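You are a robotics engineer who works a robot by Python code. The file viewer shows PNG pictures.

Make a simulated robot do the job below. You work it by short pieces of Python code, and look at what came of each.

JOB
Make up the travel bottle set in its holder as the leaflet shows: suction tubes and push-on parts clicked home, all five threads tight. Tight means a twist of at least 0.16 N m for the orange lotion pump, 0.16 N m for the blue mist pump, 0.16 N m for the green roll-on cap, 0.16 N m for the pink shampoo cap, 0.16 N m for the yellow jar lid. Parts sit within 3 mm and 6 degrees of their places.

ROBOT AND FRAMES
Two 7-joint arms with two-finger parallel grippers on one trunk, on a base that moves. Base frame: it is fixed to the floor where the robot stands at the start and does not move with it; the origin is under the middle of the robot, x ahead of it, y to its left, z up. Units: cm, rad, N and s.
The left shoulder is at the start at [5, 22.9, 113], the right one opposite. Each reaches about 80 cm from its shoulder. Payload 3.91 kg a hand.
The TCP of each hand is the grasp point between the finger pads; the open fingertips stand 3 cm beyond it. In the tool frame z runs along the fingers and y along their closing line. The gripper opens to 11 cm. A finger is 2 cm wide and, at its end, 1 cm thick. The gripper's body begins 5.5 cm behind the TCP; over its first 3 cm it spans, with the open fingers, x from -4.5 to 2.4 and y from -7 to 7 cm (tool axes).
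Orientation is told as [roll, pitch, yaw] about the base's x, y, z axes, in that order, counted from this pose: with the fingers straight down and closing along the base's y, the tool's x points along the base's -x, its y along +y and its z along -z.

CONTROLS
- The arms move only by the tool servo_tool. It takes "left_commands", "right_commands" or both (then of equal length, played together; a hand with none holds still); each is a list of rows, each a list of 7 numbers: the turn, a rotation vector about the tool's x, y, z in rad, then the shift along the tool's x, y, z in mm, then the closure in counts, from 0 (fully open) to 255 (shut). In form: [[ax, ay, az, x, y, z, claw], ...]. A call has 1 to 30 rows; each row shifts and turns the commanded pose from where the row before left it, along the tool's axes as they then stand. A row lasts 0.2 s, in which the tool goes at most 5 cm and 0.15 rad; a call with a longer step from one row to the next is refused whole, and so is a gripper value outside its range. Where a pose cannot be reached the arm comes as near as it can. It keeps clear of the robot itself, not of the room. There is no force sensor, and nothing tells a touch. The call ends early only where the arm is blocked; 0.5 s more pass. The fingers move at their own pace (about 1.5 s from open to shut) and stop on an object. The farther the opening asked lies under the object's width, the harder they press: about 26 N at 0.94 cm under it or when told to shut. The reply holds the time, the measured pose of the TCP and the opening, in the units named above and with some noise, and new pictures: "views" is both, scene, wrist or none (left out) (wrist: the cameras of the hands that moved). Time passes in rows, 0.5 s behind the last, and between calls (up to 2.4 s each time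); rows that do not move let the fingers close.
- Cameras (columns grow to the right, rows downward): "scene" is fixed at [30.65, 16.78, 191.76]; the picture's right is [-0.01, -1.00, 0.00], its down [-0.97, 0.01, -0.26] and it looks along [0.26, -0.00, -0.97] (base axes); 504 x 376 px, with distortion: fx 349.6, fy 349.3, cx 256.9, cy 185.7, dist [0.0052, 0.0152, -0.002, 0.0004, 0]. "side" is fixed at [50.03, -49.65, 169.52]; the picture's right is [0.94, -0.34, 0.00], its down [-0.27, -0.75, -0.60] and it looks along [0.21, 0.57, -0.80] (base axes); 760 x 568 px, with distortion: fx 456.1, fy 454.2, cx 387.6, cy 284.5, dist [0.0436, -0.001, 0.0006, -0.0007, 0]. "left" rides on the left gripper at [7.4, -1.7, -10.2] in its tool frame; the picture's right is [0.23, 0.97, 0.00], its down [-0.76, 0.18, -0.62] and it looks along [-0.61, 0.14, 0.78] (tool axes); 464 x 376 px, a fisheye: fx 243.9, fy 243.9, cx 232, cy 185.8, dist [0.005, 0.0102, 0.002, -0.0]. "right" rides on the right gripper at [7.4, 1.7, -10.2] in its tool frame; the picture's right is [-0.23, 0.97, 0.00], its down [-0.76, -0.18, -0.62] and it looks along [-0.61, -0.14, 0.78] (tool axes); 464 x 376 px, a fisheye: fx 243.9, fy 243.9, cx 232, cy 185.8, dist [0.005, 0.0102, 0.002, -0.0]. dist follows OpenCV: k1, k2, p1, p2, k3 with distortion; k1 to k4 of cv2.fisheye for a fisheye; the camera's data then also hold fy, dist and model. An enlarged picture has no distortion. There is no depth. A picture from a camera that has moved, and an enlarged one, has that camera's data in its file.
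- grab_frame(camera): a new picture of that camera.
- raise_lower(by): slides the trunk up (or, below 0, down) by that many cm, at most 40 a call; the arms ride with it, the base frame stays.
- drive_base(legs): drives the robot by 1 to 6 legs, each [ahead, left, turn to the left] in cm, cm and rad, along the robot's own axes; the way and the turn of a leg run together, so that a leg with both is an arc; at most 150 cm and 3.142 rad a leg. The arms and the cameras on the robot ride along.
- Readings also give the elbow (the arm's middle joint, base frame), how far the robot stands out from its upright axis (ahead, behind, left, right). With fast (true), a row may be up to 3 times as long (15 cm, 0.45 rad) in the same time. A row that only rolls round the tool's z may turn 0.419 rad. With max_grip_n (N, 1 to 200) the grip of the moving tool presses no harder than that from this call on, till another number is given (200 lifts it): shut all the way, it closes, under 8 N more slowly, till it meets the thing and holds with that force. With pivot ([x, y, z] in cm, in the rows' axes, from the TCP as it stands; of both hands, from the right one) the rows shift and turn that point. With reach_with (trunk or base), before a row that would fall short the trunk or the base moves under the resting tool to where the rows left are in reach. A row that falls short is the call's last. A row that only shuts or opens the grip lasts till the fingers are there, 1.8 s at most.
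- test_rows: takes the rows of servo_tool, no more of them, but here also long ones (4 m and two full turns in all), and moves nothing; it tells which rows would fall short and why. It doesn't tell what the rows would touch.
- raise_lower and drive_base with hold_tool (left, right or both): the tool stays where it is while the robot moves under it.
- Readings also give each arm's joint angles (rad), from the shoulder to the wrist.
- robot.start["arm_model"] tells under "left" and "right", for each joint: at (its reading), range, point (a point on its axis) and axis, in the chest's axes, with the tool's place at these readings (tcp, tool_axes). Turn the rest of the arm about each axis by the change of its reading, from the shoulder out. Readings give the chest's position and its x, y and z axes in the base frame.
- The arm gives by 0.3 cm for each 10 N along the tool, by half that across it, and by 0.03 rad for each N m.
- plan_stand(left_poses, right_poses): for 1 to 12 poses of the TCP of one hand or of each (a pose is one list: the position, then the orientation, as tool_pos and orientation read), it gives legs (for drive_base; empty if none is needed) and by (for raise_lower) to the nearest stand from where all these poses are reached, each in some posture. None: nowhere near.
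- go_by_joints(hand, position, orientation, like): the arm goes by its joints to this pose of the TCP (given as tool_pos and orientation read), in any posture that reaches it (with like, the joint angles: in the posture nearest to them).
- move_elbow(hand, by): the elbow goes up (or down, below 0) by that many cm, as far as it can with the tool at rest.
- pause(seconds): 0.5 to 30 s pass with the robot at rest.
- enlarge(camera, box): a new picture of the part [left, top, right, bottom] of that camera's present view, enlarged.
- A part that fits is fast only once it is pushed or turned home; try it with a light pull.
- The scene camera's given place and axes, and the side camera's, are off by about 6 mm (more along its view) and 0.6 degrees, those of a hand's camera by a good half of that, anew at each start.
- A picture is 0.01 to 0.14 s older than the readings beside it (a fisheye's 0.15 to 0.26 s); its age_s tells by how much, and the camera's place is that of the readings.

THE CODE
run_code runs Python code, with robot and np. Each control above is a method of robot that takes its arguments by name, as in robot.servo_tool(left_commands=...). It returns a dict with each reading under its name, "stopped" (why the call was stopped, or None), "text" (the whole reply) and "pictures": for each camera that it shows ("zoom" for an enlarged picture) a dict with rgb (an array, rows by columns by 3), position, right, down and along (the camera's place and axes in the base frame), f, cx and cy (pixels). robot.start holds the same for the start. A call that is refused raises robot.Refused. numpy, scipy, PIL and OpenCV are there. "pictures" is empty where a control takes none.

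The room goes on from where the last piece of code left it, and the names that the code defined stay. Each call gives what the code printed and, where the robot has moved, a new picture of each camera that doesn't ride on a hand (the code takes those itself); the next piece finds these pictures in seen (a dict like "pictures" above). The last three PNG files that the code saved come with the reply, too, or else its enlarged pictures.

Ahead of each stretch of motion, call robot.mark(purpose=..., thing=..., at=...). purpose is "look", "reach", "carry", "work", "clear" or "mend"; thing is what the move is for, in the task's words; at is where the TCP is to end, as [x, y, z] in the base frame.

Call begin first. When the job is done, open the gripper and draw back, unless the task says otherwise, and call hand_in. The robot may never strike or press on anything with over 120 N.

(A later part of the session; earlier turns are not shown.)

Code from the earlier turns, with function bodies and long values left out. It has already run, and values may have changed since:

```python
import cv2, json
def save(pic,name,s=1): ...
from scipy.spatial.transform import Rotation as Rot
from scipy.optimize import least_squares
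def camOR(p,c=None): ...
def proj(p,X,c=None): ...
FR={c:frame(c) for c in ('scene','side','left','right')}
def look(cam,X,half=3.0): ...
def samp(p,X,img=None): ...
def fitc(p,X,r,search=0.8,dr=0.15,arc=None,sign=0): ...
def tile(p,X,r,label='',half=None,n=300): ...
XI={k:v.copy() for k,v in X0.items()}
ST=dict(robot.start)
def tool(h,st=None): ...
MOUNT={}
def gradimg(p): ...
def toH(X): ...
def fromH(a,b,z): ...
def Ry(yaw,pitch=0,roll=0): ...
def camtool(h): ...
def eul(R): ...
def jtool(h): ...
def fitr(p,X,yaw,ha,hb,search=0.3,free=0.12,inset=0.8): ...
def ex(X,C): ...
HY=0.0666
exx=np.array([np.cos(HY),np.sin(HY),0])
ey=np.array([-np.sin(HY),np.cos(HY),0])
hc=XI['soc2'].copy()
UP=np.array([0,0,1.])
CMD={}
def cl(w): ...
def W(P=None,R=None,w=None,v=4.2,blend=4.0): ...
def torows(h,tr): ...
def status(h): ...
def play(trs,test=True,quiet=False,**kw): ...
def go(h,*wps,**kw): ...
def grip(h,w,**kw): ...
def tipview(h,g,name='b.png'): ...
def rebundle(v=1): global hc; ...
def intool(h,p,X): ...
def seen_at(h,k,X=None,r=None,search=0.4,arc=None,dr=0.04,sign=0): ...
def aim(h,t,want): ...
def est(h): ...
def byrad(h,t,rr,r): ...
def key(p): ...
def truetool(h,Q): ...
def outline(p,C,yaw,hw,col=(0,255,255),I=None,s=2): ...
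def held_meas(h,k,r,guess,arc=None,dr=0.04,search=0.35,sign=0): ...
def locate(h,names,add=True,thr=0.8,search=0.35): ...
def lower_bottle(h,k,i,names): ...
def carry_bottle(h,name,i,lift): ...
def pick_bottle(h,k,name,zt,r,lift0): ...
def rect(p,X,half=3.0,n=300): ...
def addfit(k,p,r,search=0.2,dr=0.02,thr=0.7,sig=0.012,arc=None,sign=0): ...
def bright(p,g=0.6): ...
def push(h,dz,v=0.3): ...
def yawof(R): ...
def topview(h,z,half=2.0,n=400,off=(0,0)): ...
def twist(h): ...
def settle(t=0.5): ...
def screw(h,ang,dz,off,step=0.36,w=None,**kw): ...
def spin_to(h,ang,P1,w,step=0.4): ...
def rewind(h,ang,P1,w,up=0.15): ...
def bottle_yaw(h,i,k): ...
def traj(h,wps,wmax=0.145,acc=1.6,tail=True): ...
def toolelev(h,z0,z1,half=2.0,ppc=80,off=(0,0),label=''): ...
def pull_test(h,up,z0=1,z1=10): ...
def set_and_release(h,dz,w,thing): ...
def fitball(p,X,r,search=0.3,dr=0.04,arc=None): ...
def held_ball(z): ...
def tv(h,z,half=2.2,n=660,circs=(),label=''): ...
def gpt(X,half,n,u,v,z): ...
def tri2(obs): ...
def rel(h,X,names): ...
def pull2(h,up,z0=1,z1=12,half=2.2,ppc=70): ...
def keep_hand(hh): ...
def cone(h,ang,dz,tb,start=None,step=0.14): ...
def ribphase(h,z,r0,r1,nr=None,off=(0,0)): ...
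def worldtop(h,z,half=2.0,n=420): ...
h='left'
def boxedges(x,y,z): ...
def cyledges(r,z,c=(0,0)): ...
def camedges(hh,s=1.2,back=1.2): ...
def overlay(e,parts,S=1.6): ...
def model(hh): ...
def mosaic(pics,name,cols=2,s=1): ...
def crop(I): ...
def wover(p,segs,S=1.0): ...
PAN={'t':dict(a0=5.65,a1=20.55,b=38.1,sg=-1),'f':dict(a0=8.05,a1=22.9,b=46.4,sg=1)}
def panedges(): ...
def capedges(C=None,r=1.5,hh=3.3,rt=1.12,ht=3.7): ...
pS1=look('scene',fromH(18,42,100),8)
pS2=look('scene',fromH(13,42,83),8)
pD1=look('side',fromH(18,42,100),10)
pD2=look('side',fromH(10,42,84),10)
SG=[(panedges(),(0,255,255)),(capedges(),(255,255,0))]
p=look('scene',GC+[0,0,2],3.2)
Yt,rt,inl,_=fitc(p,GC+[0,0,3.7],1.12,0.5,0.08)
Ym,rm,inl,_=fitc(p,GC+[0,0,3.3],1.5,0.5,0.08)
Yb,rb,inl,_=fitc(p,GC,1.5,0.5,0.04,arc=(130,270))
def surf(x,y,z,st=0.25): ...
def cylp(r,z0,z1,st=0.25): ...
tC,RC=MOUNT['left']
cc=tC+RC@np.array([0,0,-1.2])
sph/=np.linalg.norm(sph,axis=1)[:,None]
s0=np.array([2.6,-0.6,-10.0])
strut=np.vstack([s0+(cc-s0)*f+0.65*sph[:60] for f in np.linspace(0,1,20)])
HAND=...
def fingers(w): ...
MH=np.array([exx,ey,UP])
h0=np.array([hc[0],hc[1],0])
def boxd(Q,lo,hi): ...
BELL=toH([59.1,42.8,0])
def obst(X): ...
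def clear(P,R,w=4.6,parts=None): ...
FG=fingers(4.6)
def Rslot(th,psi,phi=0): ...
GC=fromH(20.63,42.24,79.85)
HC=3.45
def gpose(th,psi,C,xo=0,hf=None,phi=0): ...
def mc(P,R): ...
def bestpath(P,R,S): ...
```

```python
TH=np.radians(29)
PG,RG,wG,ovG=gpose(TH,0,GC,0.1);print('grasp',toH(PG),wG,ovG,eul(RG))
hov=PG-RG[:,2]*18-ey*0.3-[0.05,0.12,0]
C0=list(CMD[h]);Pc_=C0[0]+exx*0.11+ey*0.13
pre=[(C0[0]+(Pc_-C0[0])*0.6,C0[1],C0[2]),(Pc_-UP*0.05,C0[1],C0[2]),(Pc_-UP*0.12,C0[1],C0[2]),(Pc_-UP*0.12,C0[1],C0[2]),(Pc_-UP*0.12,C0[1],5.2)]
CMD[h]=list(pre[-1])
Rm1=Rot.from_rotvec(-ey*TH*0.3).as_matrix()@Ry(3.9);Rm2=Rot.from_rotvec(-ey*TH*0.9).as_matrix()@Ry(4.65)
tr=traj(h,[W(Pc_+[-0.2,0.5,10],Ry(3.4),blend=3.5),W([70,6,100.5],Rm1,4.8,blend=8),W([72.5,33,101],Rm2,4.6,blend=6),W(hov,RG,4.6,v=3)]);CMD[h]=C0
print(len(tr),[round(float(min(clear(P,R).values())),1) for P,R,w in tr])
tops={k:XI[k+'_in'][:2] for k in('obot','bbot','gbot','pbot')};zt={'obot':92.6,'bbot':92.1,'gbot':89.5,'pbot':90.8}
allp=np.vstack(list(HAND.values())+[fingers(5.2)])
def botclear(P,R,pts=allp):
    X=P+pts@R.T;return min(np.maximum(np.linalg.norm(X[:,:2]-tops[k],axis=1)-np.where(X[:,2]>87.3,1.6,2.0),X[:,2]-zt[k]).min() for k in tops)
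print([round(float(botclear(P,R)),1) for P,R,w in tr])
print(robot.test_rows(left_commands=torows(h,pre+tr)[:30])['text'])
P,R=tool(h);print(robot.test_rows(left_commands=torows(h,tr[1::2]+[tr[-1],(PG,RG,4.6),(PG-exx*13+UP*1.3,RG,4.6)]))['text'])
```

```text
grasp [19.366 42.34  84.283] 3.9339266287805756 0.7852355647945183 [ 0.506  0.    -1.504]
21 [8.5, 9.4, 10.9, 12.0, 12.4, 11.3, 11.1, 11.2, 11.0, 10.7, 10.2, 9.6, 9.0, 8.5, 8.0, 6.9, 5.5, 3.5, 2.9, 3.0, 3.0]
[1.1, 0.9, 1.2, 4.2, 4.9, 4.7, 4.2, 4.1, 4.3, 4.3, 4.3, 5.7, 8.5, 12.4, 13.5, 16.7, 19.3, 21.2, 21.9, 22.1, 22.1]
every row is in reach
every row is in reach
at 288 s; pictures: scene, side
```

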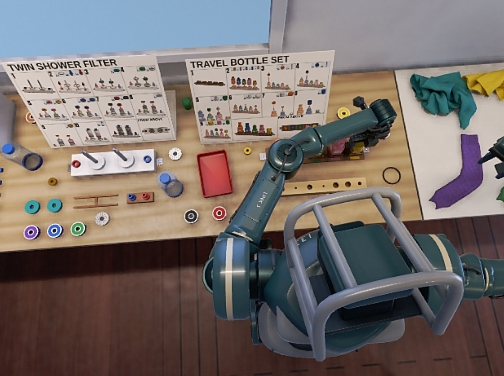

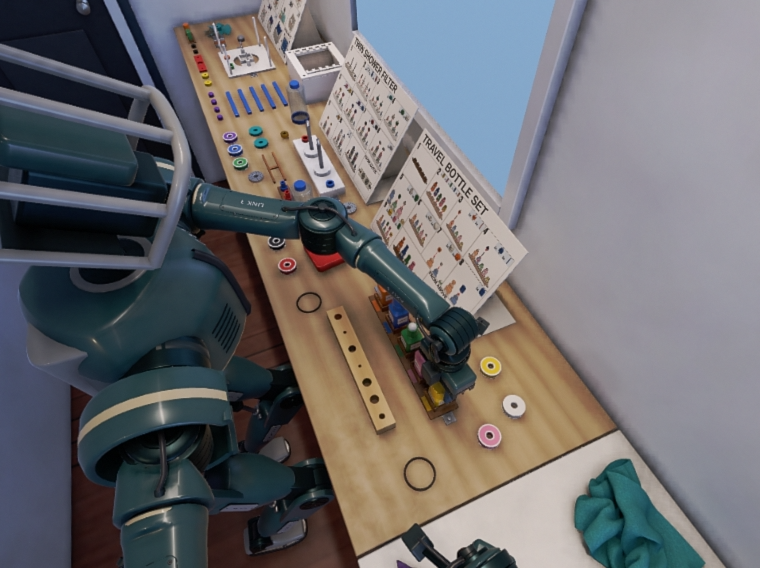

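```python
robot.mark(purpose='clear',thing='yellow jar lid',at=list(Pc_+UP*10))
play({h:pre},quiet=True);print(ST[h+'_opening'])
robot.mark(purpose='reach',thing='green roll-on cap',at=list(PG))
tr=traj(h,[W(Pc_+[-0.1,0.05,10],Ry(3.4),blend=3.5),W([70,6,100.5],Rm1,4.8,blend=8),W([72.5,33,101],Rm2,4.6,blend=6),W(hov,RG,4.6,v=3)])
play({h:tr+[tr[-1]]})
pH=look(h,GC+[0,0,2],4.5);pF=FR[h]
SG=[(panedges(),(0,255,255)),([(GC+a,GC+b) for a,b in cyledges(1.54,(0,HC))+cyledges(1.15,(3.87,))],(255,255,0))]
mosaic([wover(pH,SG,2.1),wover(pF,SG,2.1)],'c.png',2)
```

```text
5.18
left cmd [ 79.04  38.44 100.03] [ 0.506  0.    -1.504] read-cmd [-0.04  0.13 -0.08] cam-cmd [-0.14  0.04 -0.14] fk-cmd [-0.19  0.12  0.12] rot mrad [ 1. -3.  0.] open 4.58 q [1.573, 1.223, -1.459, 1.761, -1.843, 1.267, 2.204] chest [25.72, 0.0, 113.12]
at 294 s; pictures: scene, side, c.png
```

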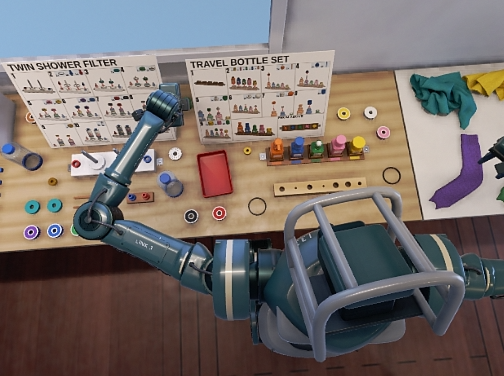

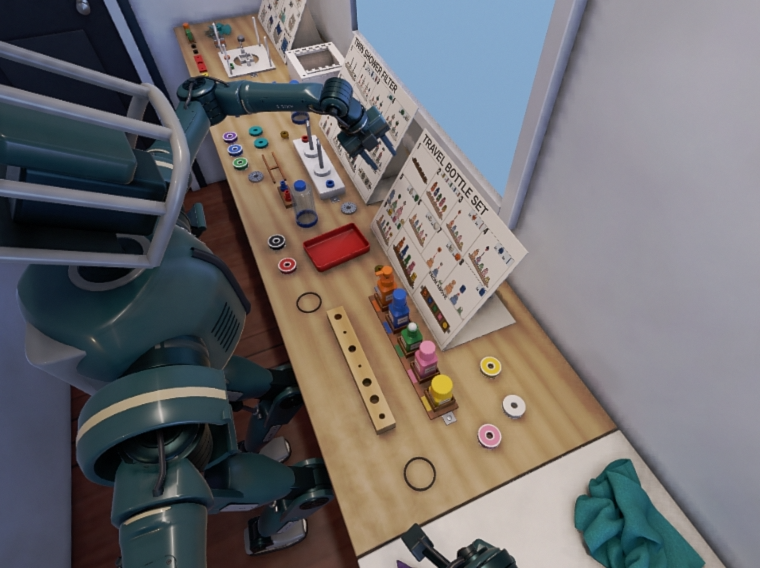

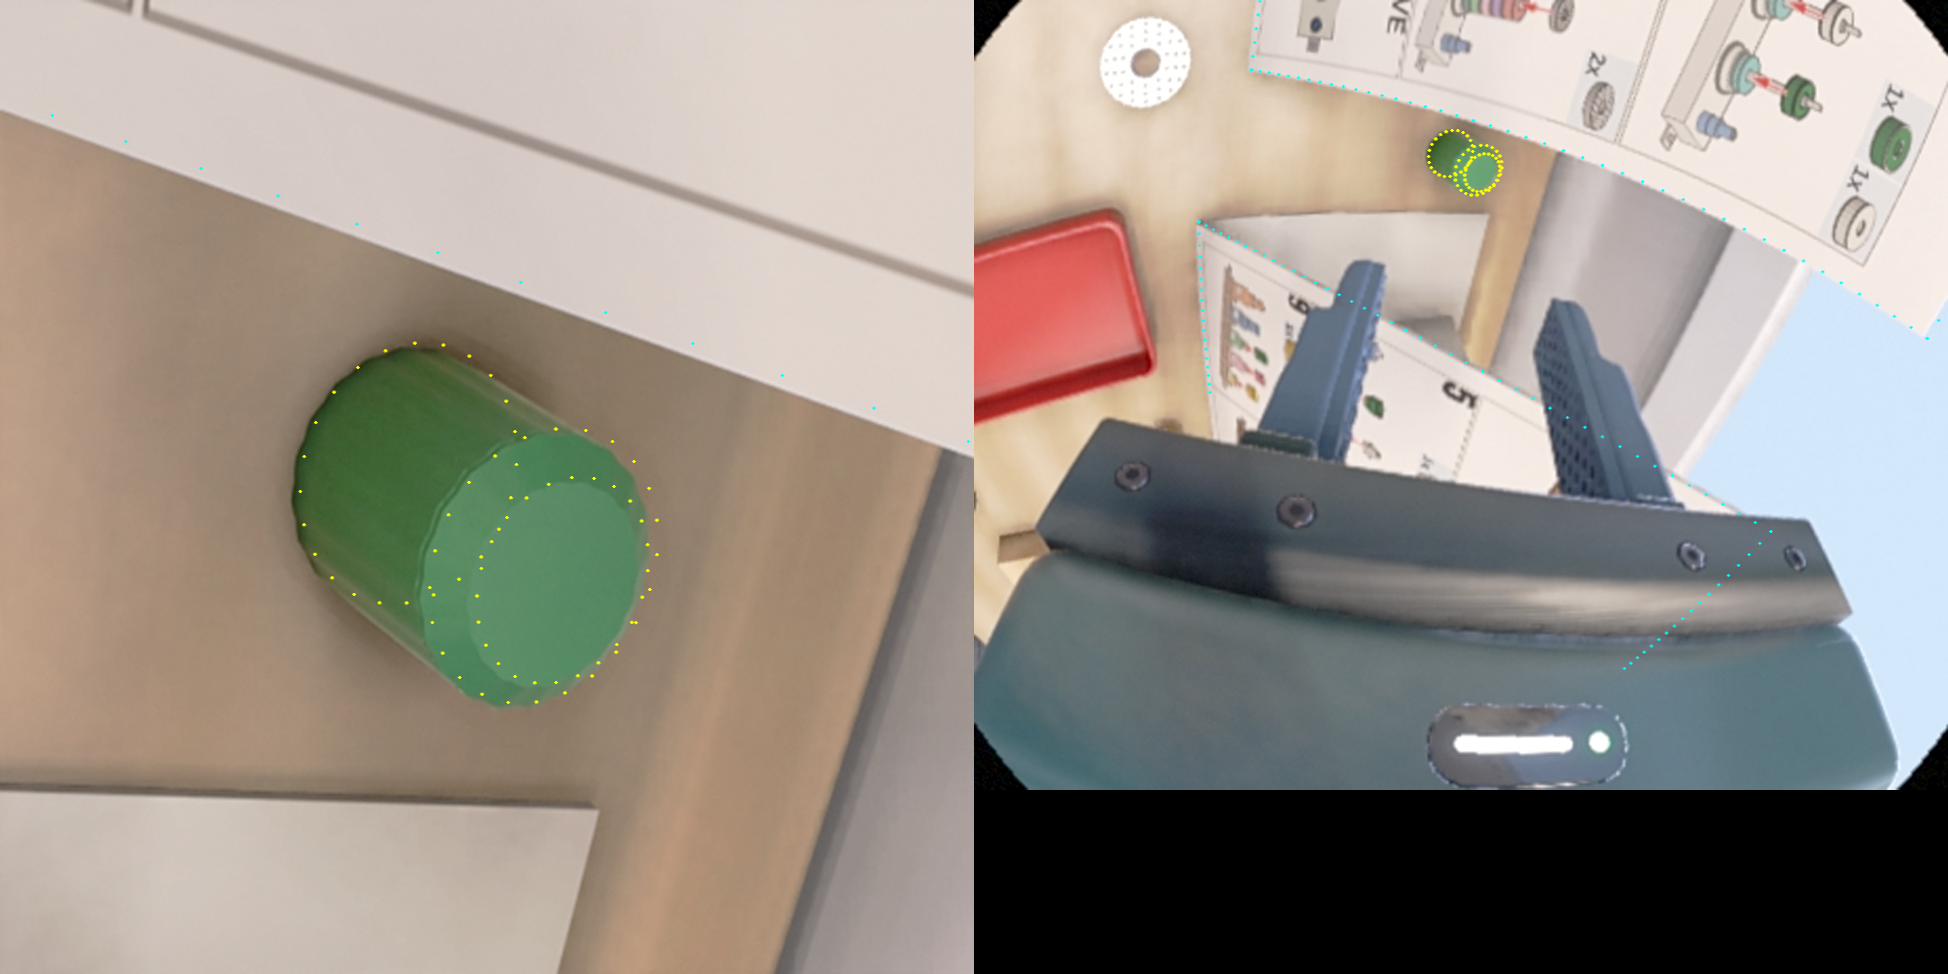

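```python
def fitedge(cam,k,zs):
    q=PAN[k];out=[]
    for z in zs:
        f=(z-80.2)/26.1;X=fromH(q['a0']+(q['a1']-q['a0'])*f,q['b'],z);p=look(cam,X,1.5)
        if p is None: continue
        G=gradimg(p);off=np.arange(-0.5,0.5,0.01);sdir=(exx*(q['a1']-q['a0'])+UP*26.1);sdir/=np.linalg.norm(sdir);t=np.linspace(-0.7,0.7,15)
        Q=X+ey*off[:,None,None]+sdir*t[None,:,None];g=np.linalg.norm(samp(p,Q+ey*.025,G)-samp(p,Q-ey*.025,G),axis=-1).mean(1);out.append((z,round(float(q['b']+off[g.argmax()]),2),int(g.max())))
    return out
print('filter',fitedge(h,'f',(82,85,88,91,94,97)));print('travel',fitedge(h,'t',(81.5,83,85,90,92,94)))
print('scene filter',fitedge('scene','f',(82,85,103)),'scene travel',fitedge('scene','t',(82,85,90,103)))
print('side filter',fitedge('side','f',(82,85,90,100,104)),'side travel',fitedge('side','t',(82,85,90,100,104)))
p=look(h,GC+[0,0,2],3.2)
Yt2,rt,inl,_=fitc(p,GC+[0,0,3.87],1.15,0.4,0.06);print('top',toH(Yt2),rt,inl)
Ym2,rm,inl,_=fitc(p,GC+[0,0,3.45],1.54,0.4,0.06);print('mid',toH(Ym2),rm,inl)
Yb2,rb,inl,_=fitc(p,GC,1.54,0.4,0.03,arc=(80,220));print('bottom',toH(Yb2),rb,inl)
mosaic([tile(p,Yt2,rt,'top',None,400),tile(p,Ym2,rm,'mid',None,400),tile(p,Yb2,rb,'bot',None,400)],'b.png',3)
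print(toH(camOR(p)[0]),toH(camtool(h)[0]),toH(est(h)[0]),toH(CMD[h][0]))
print(Rot.from_matrix(camtool(h)[1]@RG.T).as_rotvec(),Rot.from_matrix(jtool(h)[1]@RG.T).as_rotvec())
```

```text
filter [(82, 46.32, 108), (85, 46.32, 115), (88, 46.32, 123), (91, 46.32, 175), (94, 46.32, 178), (97, 46.32, 153)]
travel [(81.5, 37.99, 56), (83, 38.01, 58), (85, 38.01, 53), (90, 38.54, 3), (92, 38.05, 84), (94, 38.06, 99)]
scene filter [(82, 46.49, 51), (85, 46.48, 15), (103, 46.4, 52)] scene travel [(82, 38.21, 42), (85, 38.2, 35), (90, 38.21, 40), (103, 38.18, 63)]
side filter [(82, 46.71, 35), (85, 46.66, 31), (90, 46.66, 27), (100, 46.52, 23), (104, 46.49, 16)] side travel [(82, 38.38, 18), (85, 38.36, 17), (90, 38.32, 23), (100, 38.25, 56), (104, 38.23, 46)]
top [20.498 42.188 83.72 ] 1.1371828029570805 1.0
mid [20.51  42.184 83.3  ] 1.5277565625123062 0.90625
bottom [20.528 42.18  79.85 ] 1.5482847141035359 0.9444444444444444
[  4.261  48.959 107.596] [10.443 41.976 99.888] [ 10.449  42.038 100.034] [ 10.581  41.924 100.027]
[0.003 0.002 0.001] [ 0.001 -0.001  0.002]
at 294 s; pictures: b.png
```

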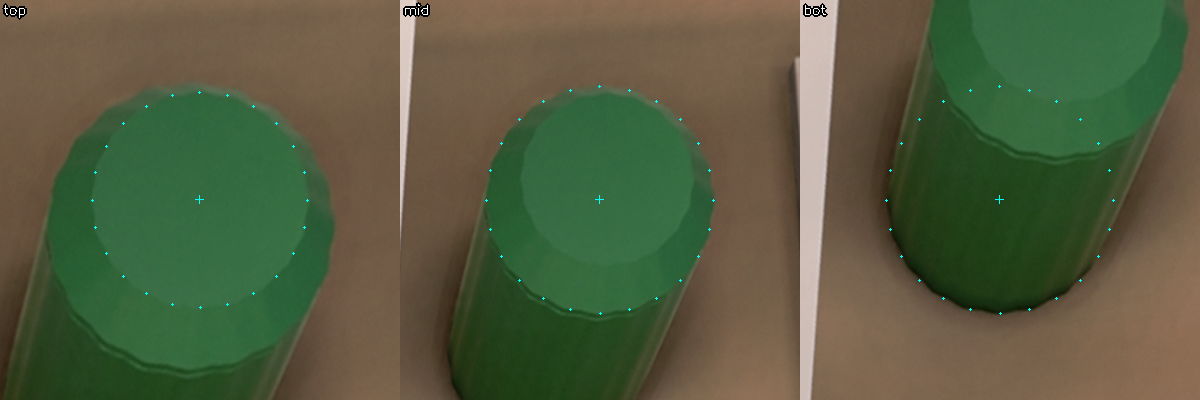

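```python
PAN['t']['b']=38.13;PAN['f']['b']=46.37
GC=fromH(20.61,42.22,79.85)
PG,RG,wG,ovG=gpose(TH,0,GC,0.08);d=RG[:,2]
print(bestpath(PG,RG,(0,0.35,0.7,1.0,1.4,2.1,3,4,5,6,8)))
BIAS=exx*(-0.11)+ey*0.11
def slotp(s,b): return PG-d*s+ey*b-BIAS
tr=traj(h,[W(slotp(11,0.98),RG,4.5,v=2.5,blend=2),W(slotp(3.0,0.98),RG,4.5,v=1.6)])
print([round(float(mc(P+BIAS,R)),2) for P,R,w in tr])
play({h:tr+[tr[-1]]})
P,R=est(h);print('est',toH(P),'want',toH(CMD[h][0]+BIAS),sorted([(round(float(v),2),k) for k,v in clear(P,R).items()])[:4])
mosaic([bright(look('side',P-d*7,11)['rgb']),bright(look('scene',P-d*5,11)['rgb']),bright(FR[h]['rgb'])],'a.png',3)
```

```text
[(0, 0.0, 0.56), (0.35, 0.2, 0.76), (0.7, 0.6, 0.53), (1.0, 0.9, 0.53), (1.4, 1.0, 0.67), (2.1, 1.0, 0.67), (3, 1.0, 0.67), (4, 1.0, 0.67), (5, 1.0, 0.67), (6, 1.0, 0.67), (8, 1.0, 1.0)]
[3.14, 3.1, 2.39, 2.03, 1.95, 1.07, 0.65, 0.65, 0.65, 0.65, 0.65]
left cmd [86.36 40.18 86.91] [ 0.506  0.    -1.504] read-cmd [-0.14  0.15 -0.1 ] cam-cmd [-0.06  0.18 -0.25] fk-cmd [ 0.01  0.18 -0.13] rot mrad [-0.  2.  0.] open 4.54 q [1.372, 0.998, -1.571, 1.342, -1.885, 0.93, 2.087] chest [25.85, -0.07, 112.77]
est [17.967 43.345 86.754] want [17.891 43.28  86.907] [(0.63, 'body-f'), (0.71, 'motor-t'), (1.71, 'neck-f'), (1.88, 'fing-f')]
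at 297 s; pictures: scene, side, a.png
```

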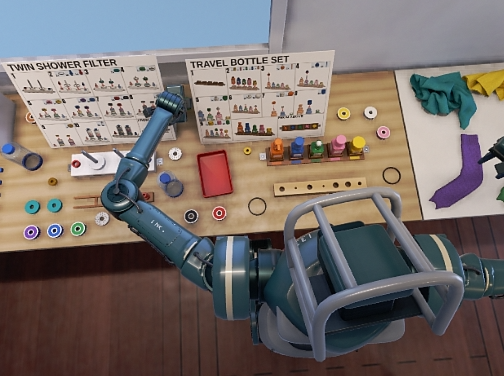

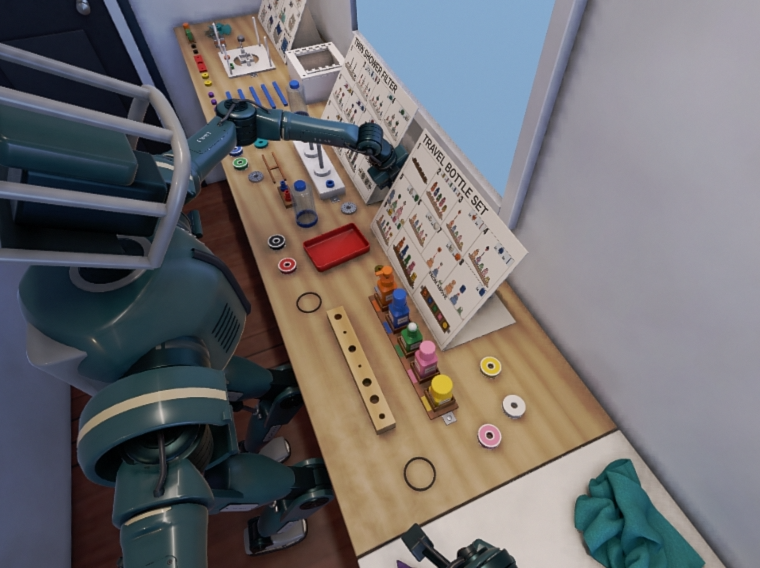

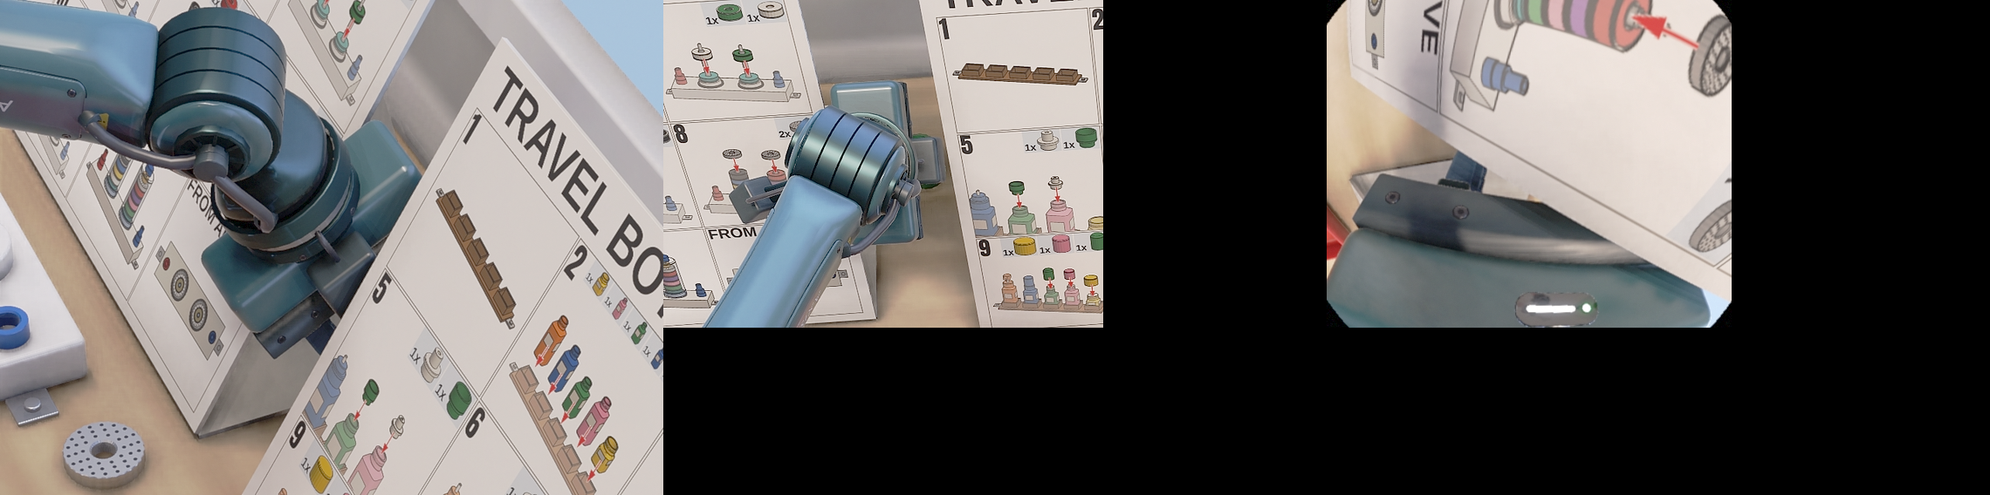

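```python
print('filter',fitedge(h,'f',(82,84,86,88,90,92,94,96)));print('travel',fitedge(h,'t',(81,82)))
P,R=est(h)
def model2(hh): return [(boxedges((-2.35,2.35),(-5.5,5.5),(-5.5,-9.5)),(0,255,255)),(boxedges((-4.4,-2.3),(-1.6,1.6),(-5.8,-8.8)),(255,255,0)),(cyledges(3.5,(-11,-12.5)),(255,0,255)),(camedges(hh),(0,255,0))]
pa=look('side',P-d*8,8);pb=look('scene',P-d*8,8)
mosaic([crop(overlay((h,'side',pa,P,R,4.5),model2(h),1.7)),crop(overlay((h,'scene',pb,P,R,4.5),model2(h),2.55))],'b.png',2)
```

```text
filter [(82, 46.24, 53), (84, 46.26, 41), (86, 46.28, 29), (88, 46.3, 33), (90, 46.31, 116), (92, 46.33, 138), (94, 46.35, 123), (96, 46.36, 129)]
travel [(81, 37.72, 22), (82, 37.76, 24)]
at 297 s; pictures: b.png
```

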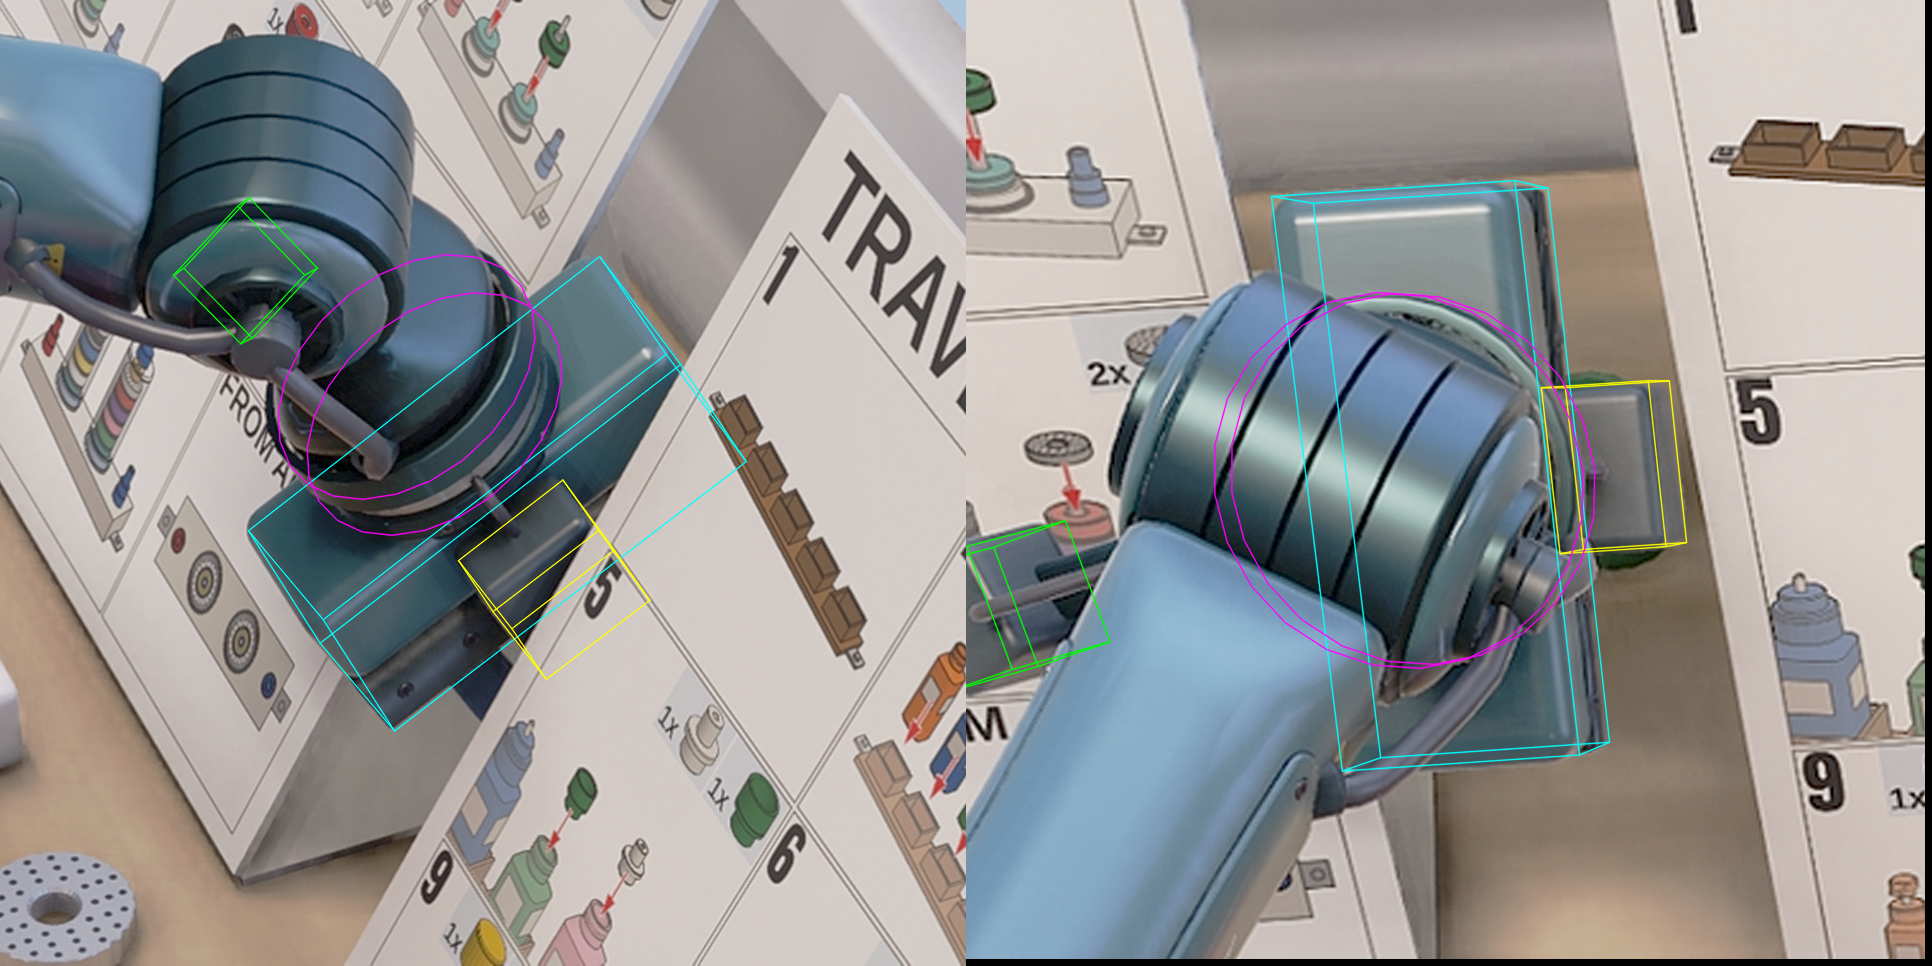

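```python
BIAS=exx*(-0.04)+ey*0.17+UP*(-0.17)
tr=traj(h,[W(slotp(1.15,0.97),RG,4.5,v=0.9,blend=0.2),W(slotp(0.7,0.6),RG,v=0.45,blend=0.1),W(slotp(0.3,0.15),RG,v=0.45,blend=0.1),W(slotp(0,0.0),RG,v=0.3)])
print([round(float(mc(P+BIAS,R)),2) for P,R,w in tr])
play({h:tr+[tr[-1]]})
P,R=est(h);print('est',toH(P),'want',toH(PG),sorted([(round(float(v),2),k) for k,v in clear(P,R).items()])[:4])
print('lowest finger point',(P+fingers(4.5)@R.T)[:,2].min()-79.85)
pa=look('side',P-d*8,8);pb=look('scene',P-d*6,8)
mosaic([crop(overlay((h,'side',pa,P,R,4.5),model2(h),1.4)),crop(overlay((h,'scene',pb,P,R,4.5),model2(h),2.1)),bright(FR[h]['rgb'])],'c.png',3)
```

```text
[0.65, 0.66, 0.56, 0.52, 0.67, 0.73, 0.56]
left cmd [87.81 39.23 84.45] [ 0.506  0.    -1.504] read-cmd [-0.11  0.15  0.05] cam-cmd [-0.09  0.07 -0.05] fk-cmd [-0.05  0.09 -0.07] rot mrad [-0.  2.  0.] open 4.54 q [1.332, 0.925, -1.574, 1.255, -1.895, 0.887, 2.086] chest [25.85, -0.07, 112.77]
est [19.316 42.236 84.417] want [19.346 42.3   84.283] [(0.55, 'neck-t'), (0.65, 'cam-f'), (0.84, 'strut-f'), (0.97, 'motor-t')]
lowest finger point 0.394381382967012
at 299 s; pictures: scene, side, c.png
```

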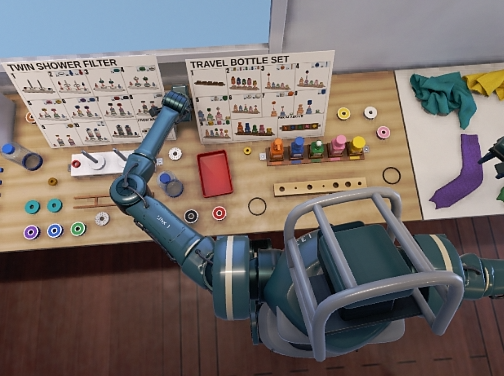

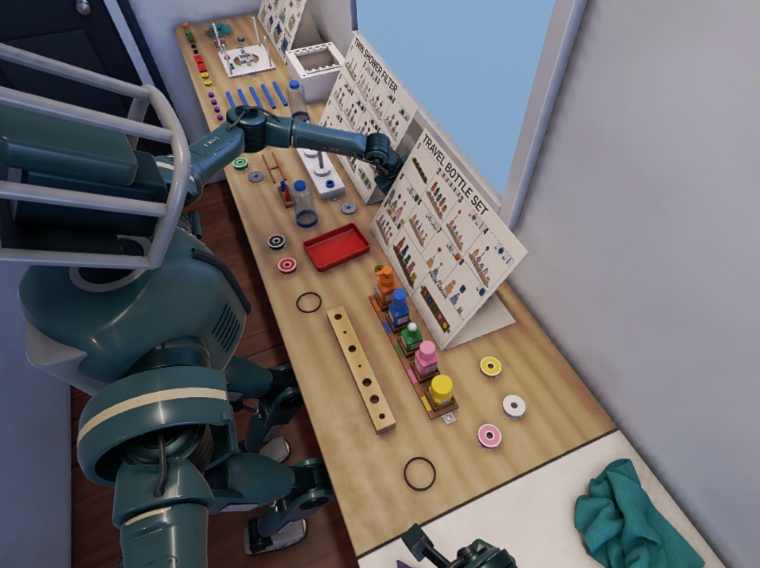

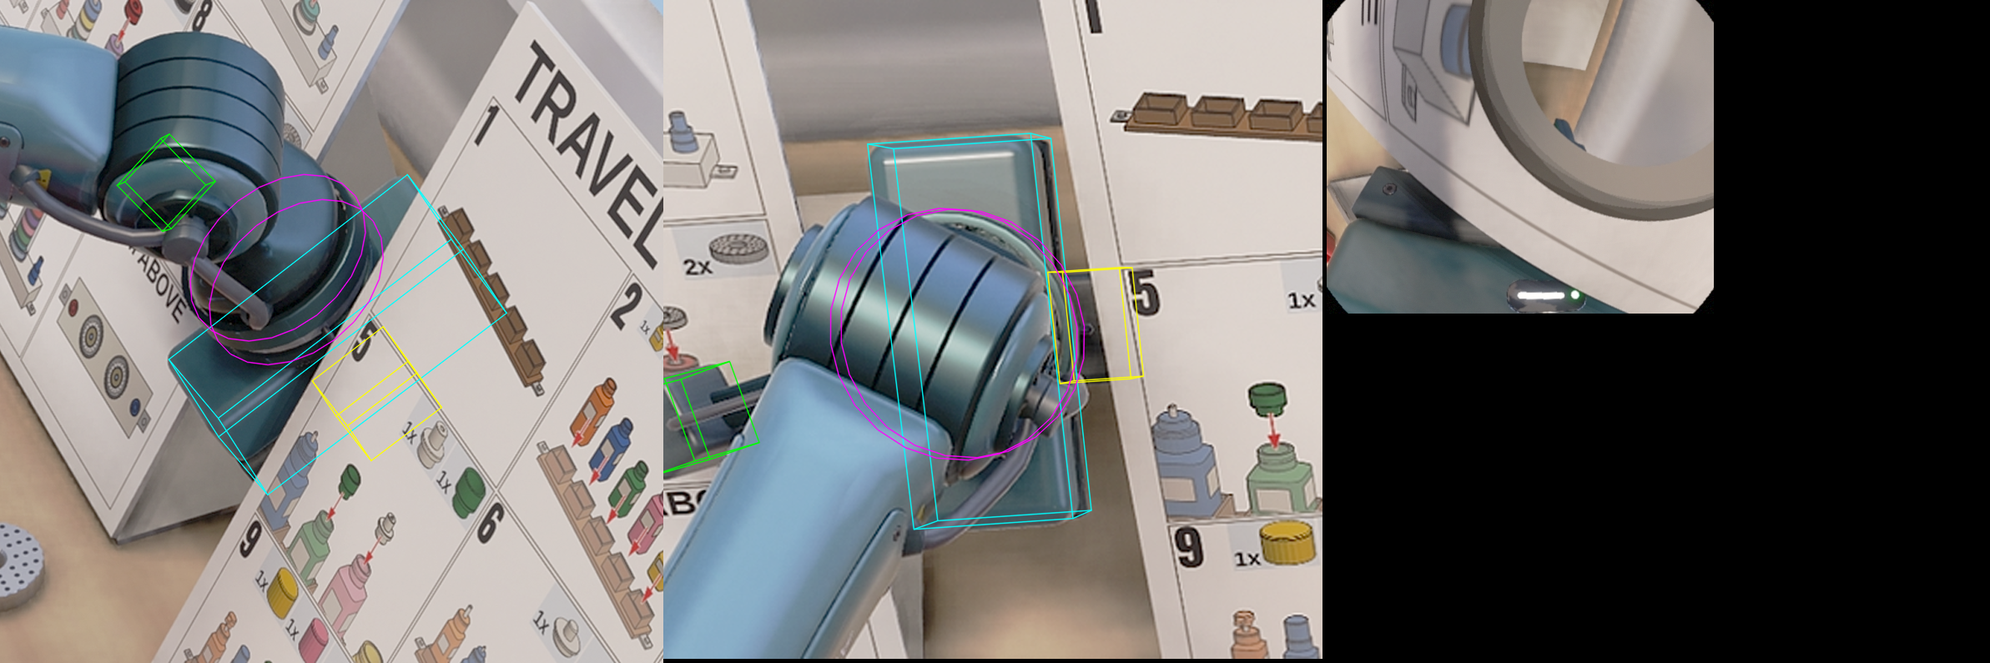

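```python
Pn=CMD[h][0]-UP*0.11+exx*0.02+ey*0.03
play({h:[(Pn,RG,4.5),(Pn,RG,4.5),(Pn,RG,0.0)]},test=False,max_grip_n=10)
P,R=est(h);print('est',toH(P),'opening',ST[h+'_opening'])
save(FR[h],'a.png',2)
```

```text
left cmd [87.83 39.26 84.34] [ 0.506  0.    -1.504] read-cmd [-0.15  0.1   0.2 ] cam-cmd [-0.12  0.03  0.1 ] fk-cmd [-0.06  0.07  0.11] rot mrad [-0.  2.  0.] open 3.82 q [1.332, 0.925, -1.573, 1.255, -1.897, 0.887, 2.087] chest [25.82, -0.08, 112.77]
est [19.313 42.234 84.473] opening 3.82
at 300 s; pictures: scene, side, a.png
```

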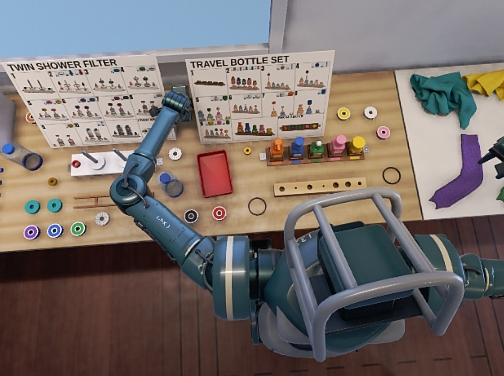

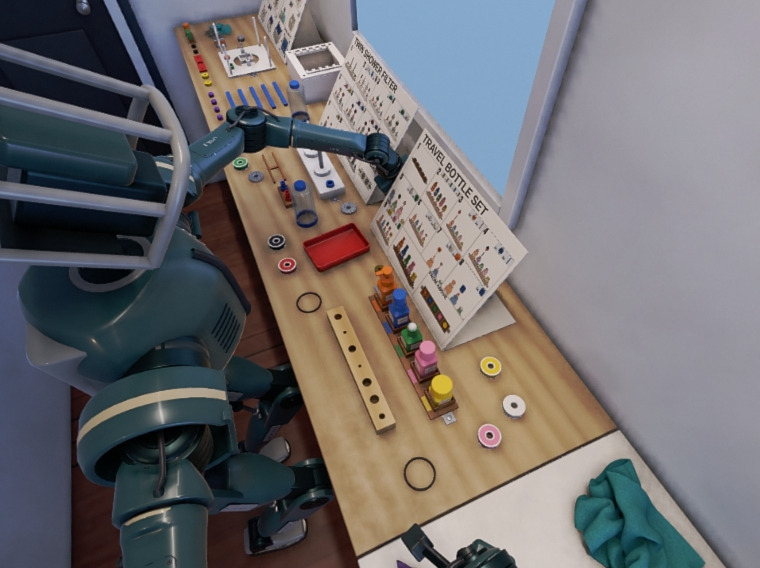

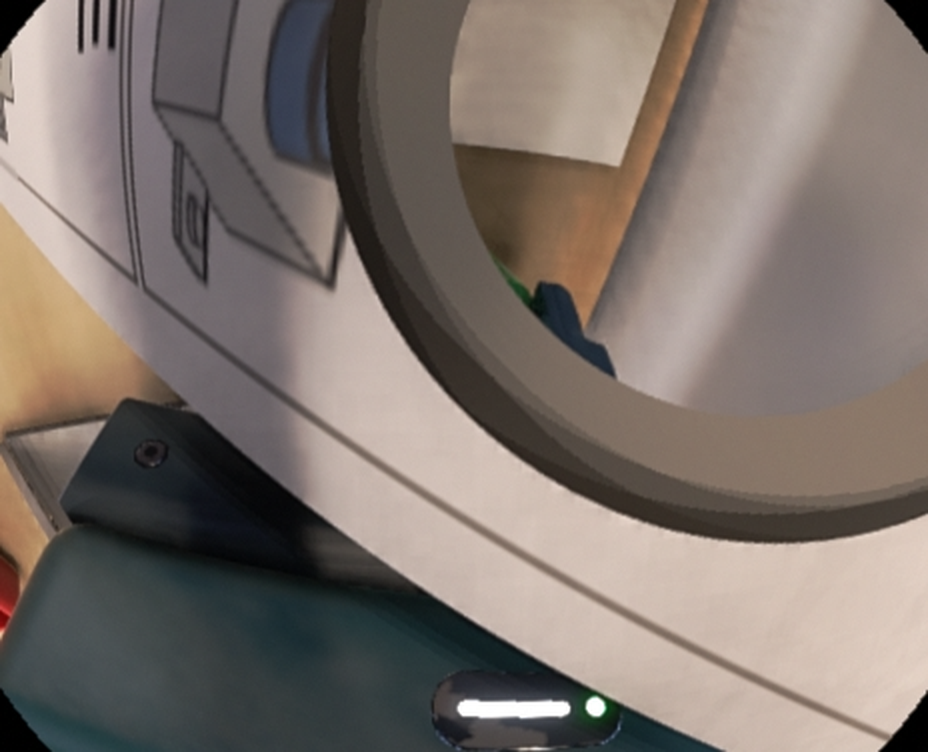

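```python
BIAS=exx*(-0.02)+ey*0.05+UP*0.0
out=slotp(1.25,0.98)-exx*11.8
robot.mark(purpose='carry',thing='green roll-on cap',at=list(out))
tr=traj(h,[W(slotp(0.4,0.2),RG,v=0.3,blend=0.1),W(slotp(0.75,0.62),RG,v=0.45,blend=0.1),W(slotp(1.25,0.98),RG,v=0.5,blend=0.2),W(slotp(1.25,0.98)-exx*6,RG,v=1.5,blend=1),W(out-ey*0.6,RG,v=2.0)])
print([round(float(mc(P+BIAS,R)),2) for P,R,w in tr])
play({h:tr+[tr[-1]]})
P,R=est(h);print('est',toH(P),'opening',ST[h+'_opening'],sorted([(round(float(v),2),k) for k,v in clear(P,R).items()])[:3])
Xc=P+R[:,2]*3
mosaic([toolelev(h,-1,9,3.5,70),bright(look(h,Xc,4)['rgb']),crop(bright(look('side',Xc,4)['rgb']))],'b.png',3)
```

```text
[0.7, 0.64, 0.5, 0.59, 0.65, 0.65, 0.65, 0.65, 1.3, 2.26, 2.46, 2.59, 2.61]
left cmd [75.38 38.9  85.38] [ 0.506  0.    -1.504] read-cmd [-0.02  0.2  -0.17] cam-cmd [ 0.07  0.1  -0.26] fk-cmd [ 0.    0.07 -0.18] rot mrad [-3. -3.  4.] open 3.02 q [1.304, 1.293, -1.611, 1.84, -2.096, 0.918, 2.379] chest [25.85, -0.07, 112.79]
est [ 6.981 42.734 85.182] opening 3.02 [(2.51, 'fing-f'), (3.47, 'fing-t'), (3.75, 'wrist-bell')]
at 303 s; pictures: scene, side, b.png
```

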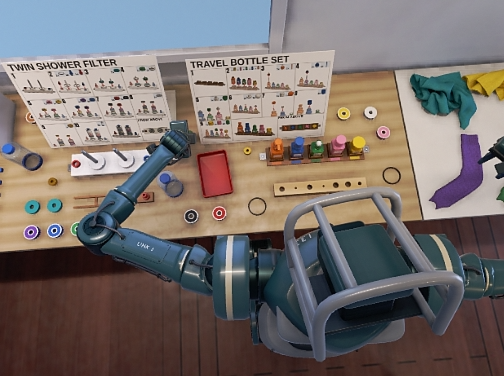

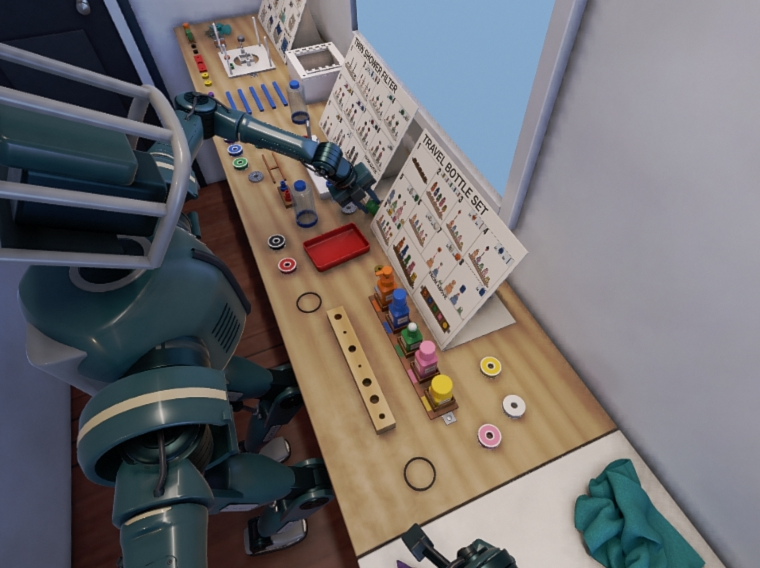

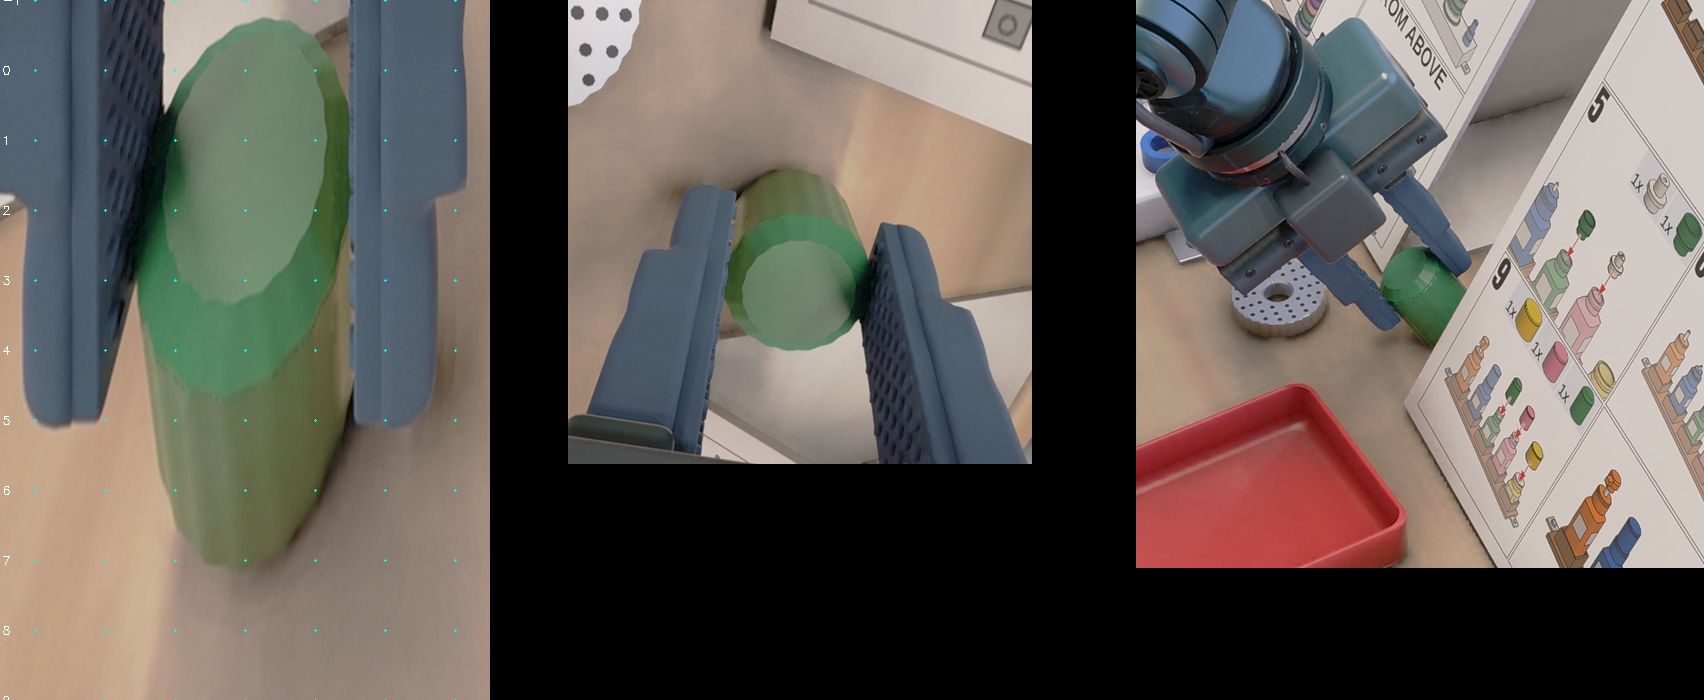

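```python
def capmodel(q):
    T=q[:3];ax=np.array([np.sin(q[3]),np.sin(q[4]),0]);ax[2]=np.sqrt(1-ax[0]**2-ax[1]**2);e1=np.cross([0,1,0],ax);e1/=np.linalg.norm(e1);e2=np.cross(ax,e1);return T,ax,e1,e2
def capring(q,r,s,A):
    T,ax,e1,e2=capmodel(q);n=np.cos(A)[:,None]*e1+np.sin(A)[:,None]*e2;return T+ax*s+r*n,n
def capfit(h,q0,use_side=True,show='c.png'):
    Pc,Rc=camtool(h);ph=look(h,Pc+Rc@(np.array(q0[:3])+[0,0,1.5]),3.0);Pe,Re=est(h);pd=look('side',Pe+Re@(np.array(q0[:3])+[0,0,1.5]),3.0)
    Gh,Gd=gradimg(ph),gradimg(pd);q=np.array(q0,float)
    rings=[(1.15,0,np.radians(np.arange(0,360,5))),(1.52,0.42,np.radians(np.r_[np.arange(-60,60,4),np.arange(135,225,4)])),(1.52,3.87,np.radians(np.arange(-55,55,3)))]
    for w in(0.35,0.2,0.1,0.07):
        obs=[];off=np.linspace(-w,w,41)
        for r,s,A in rings:
            X,n=capring(q,r,s,A);Q=Pc+(X[None]+n[None]*off[:,None,None])@Rc.T;nn=n@Rc.T
            g=np.linalg.norm(samp(ph,Q+nn*.02,Gh)-samp(ph,Q-nn*.02,Gh),axis=-1);k=g.argmax(0);ok=(k>0)&(k<40)
            uv=proj(ph,Q[k,np.arange(len(A))]);t=proj(ph,Pc+capring(q,r,s,A+0.02)[0]@Rc.T)-proj(ph,Pc+X@Rc.T);nr=np.stack([t[:,1],-t[:,0]],1);nr/=np.linalg.norm(nr,axis=1)[:,None]
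            obs.append((r,s,A[ok],uv[ok],nr[ok]))
        f=lambda z:np.concatenate([((proj(ph,Pc+capring(z,r,s,A)[0]@Rc.T)-uv)*nr).sum(1) for r,s,A,uv,nr in obs])
        sol=least_squares(f,q,loss='cauchy',f_scale=1.5);q=sol.x
    E=[]
    for r,s,_ in rings:
        X,_=capring(q,r,s,np.linspace(0,2*np.pi,37));E+=[(a,a+(b-a)*0.25) for a,b in zip(X[:-1],X[1:])]
    mosaic([overlay((h,h,ph,Pc,Rc,0),[(E,(255,255,0))],1.8),crop(overlay((h,'side',pd,Pe,Re,0),[(E,(255,255,0))],1.47))],show,2)
    print('top',q[:3],'lean x,y deg',np.degrees(q[3:]),'median res px',np.median(np.abs(sol.fun)));return q
qc=capfit(h,[-0.5,0,2.1,np.radians(-8),0])
T_,ax_,e1,e2=capmodel(qc);P,R=est(h);print('lowest point over table',(P+capring(qc,1.54,3.87,np.linspace(0,6.3,60))[0]@R.T)[:,2].min()-79.85)
```

```text
top [-0.128  0.     1.273] lean x,y deg [-8.813 -1.643] median res px 0.8674942526891877
lowest point over table 0.08686176538218149
at 303 s; pictures: c.png
```

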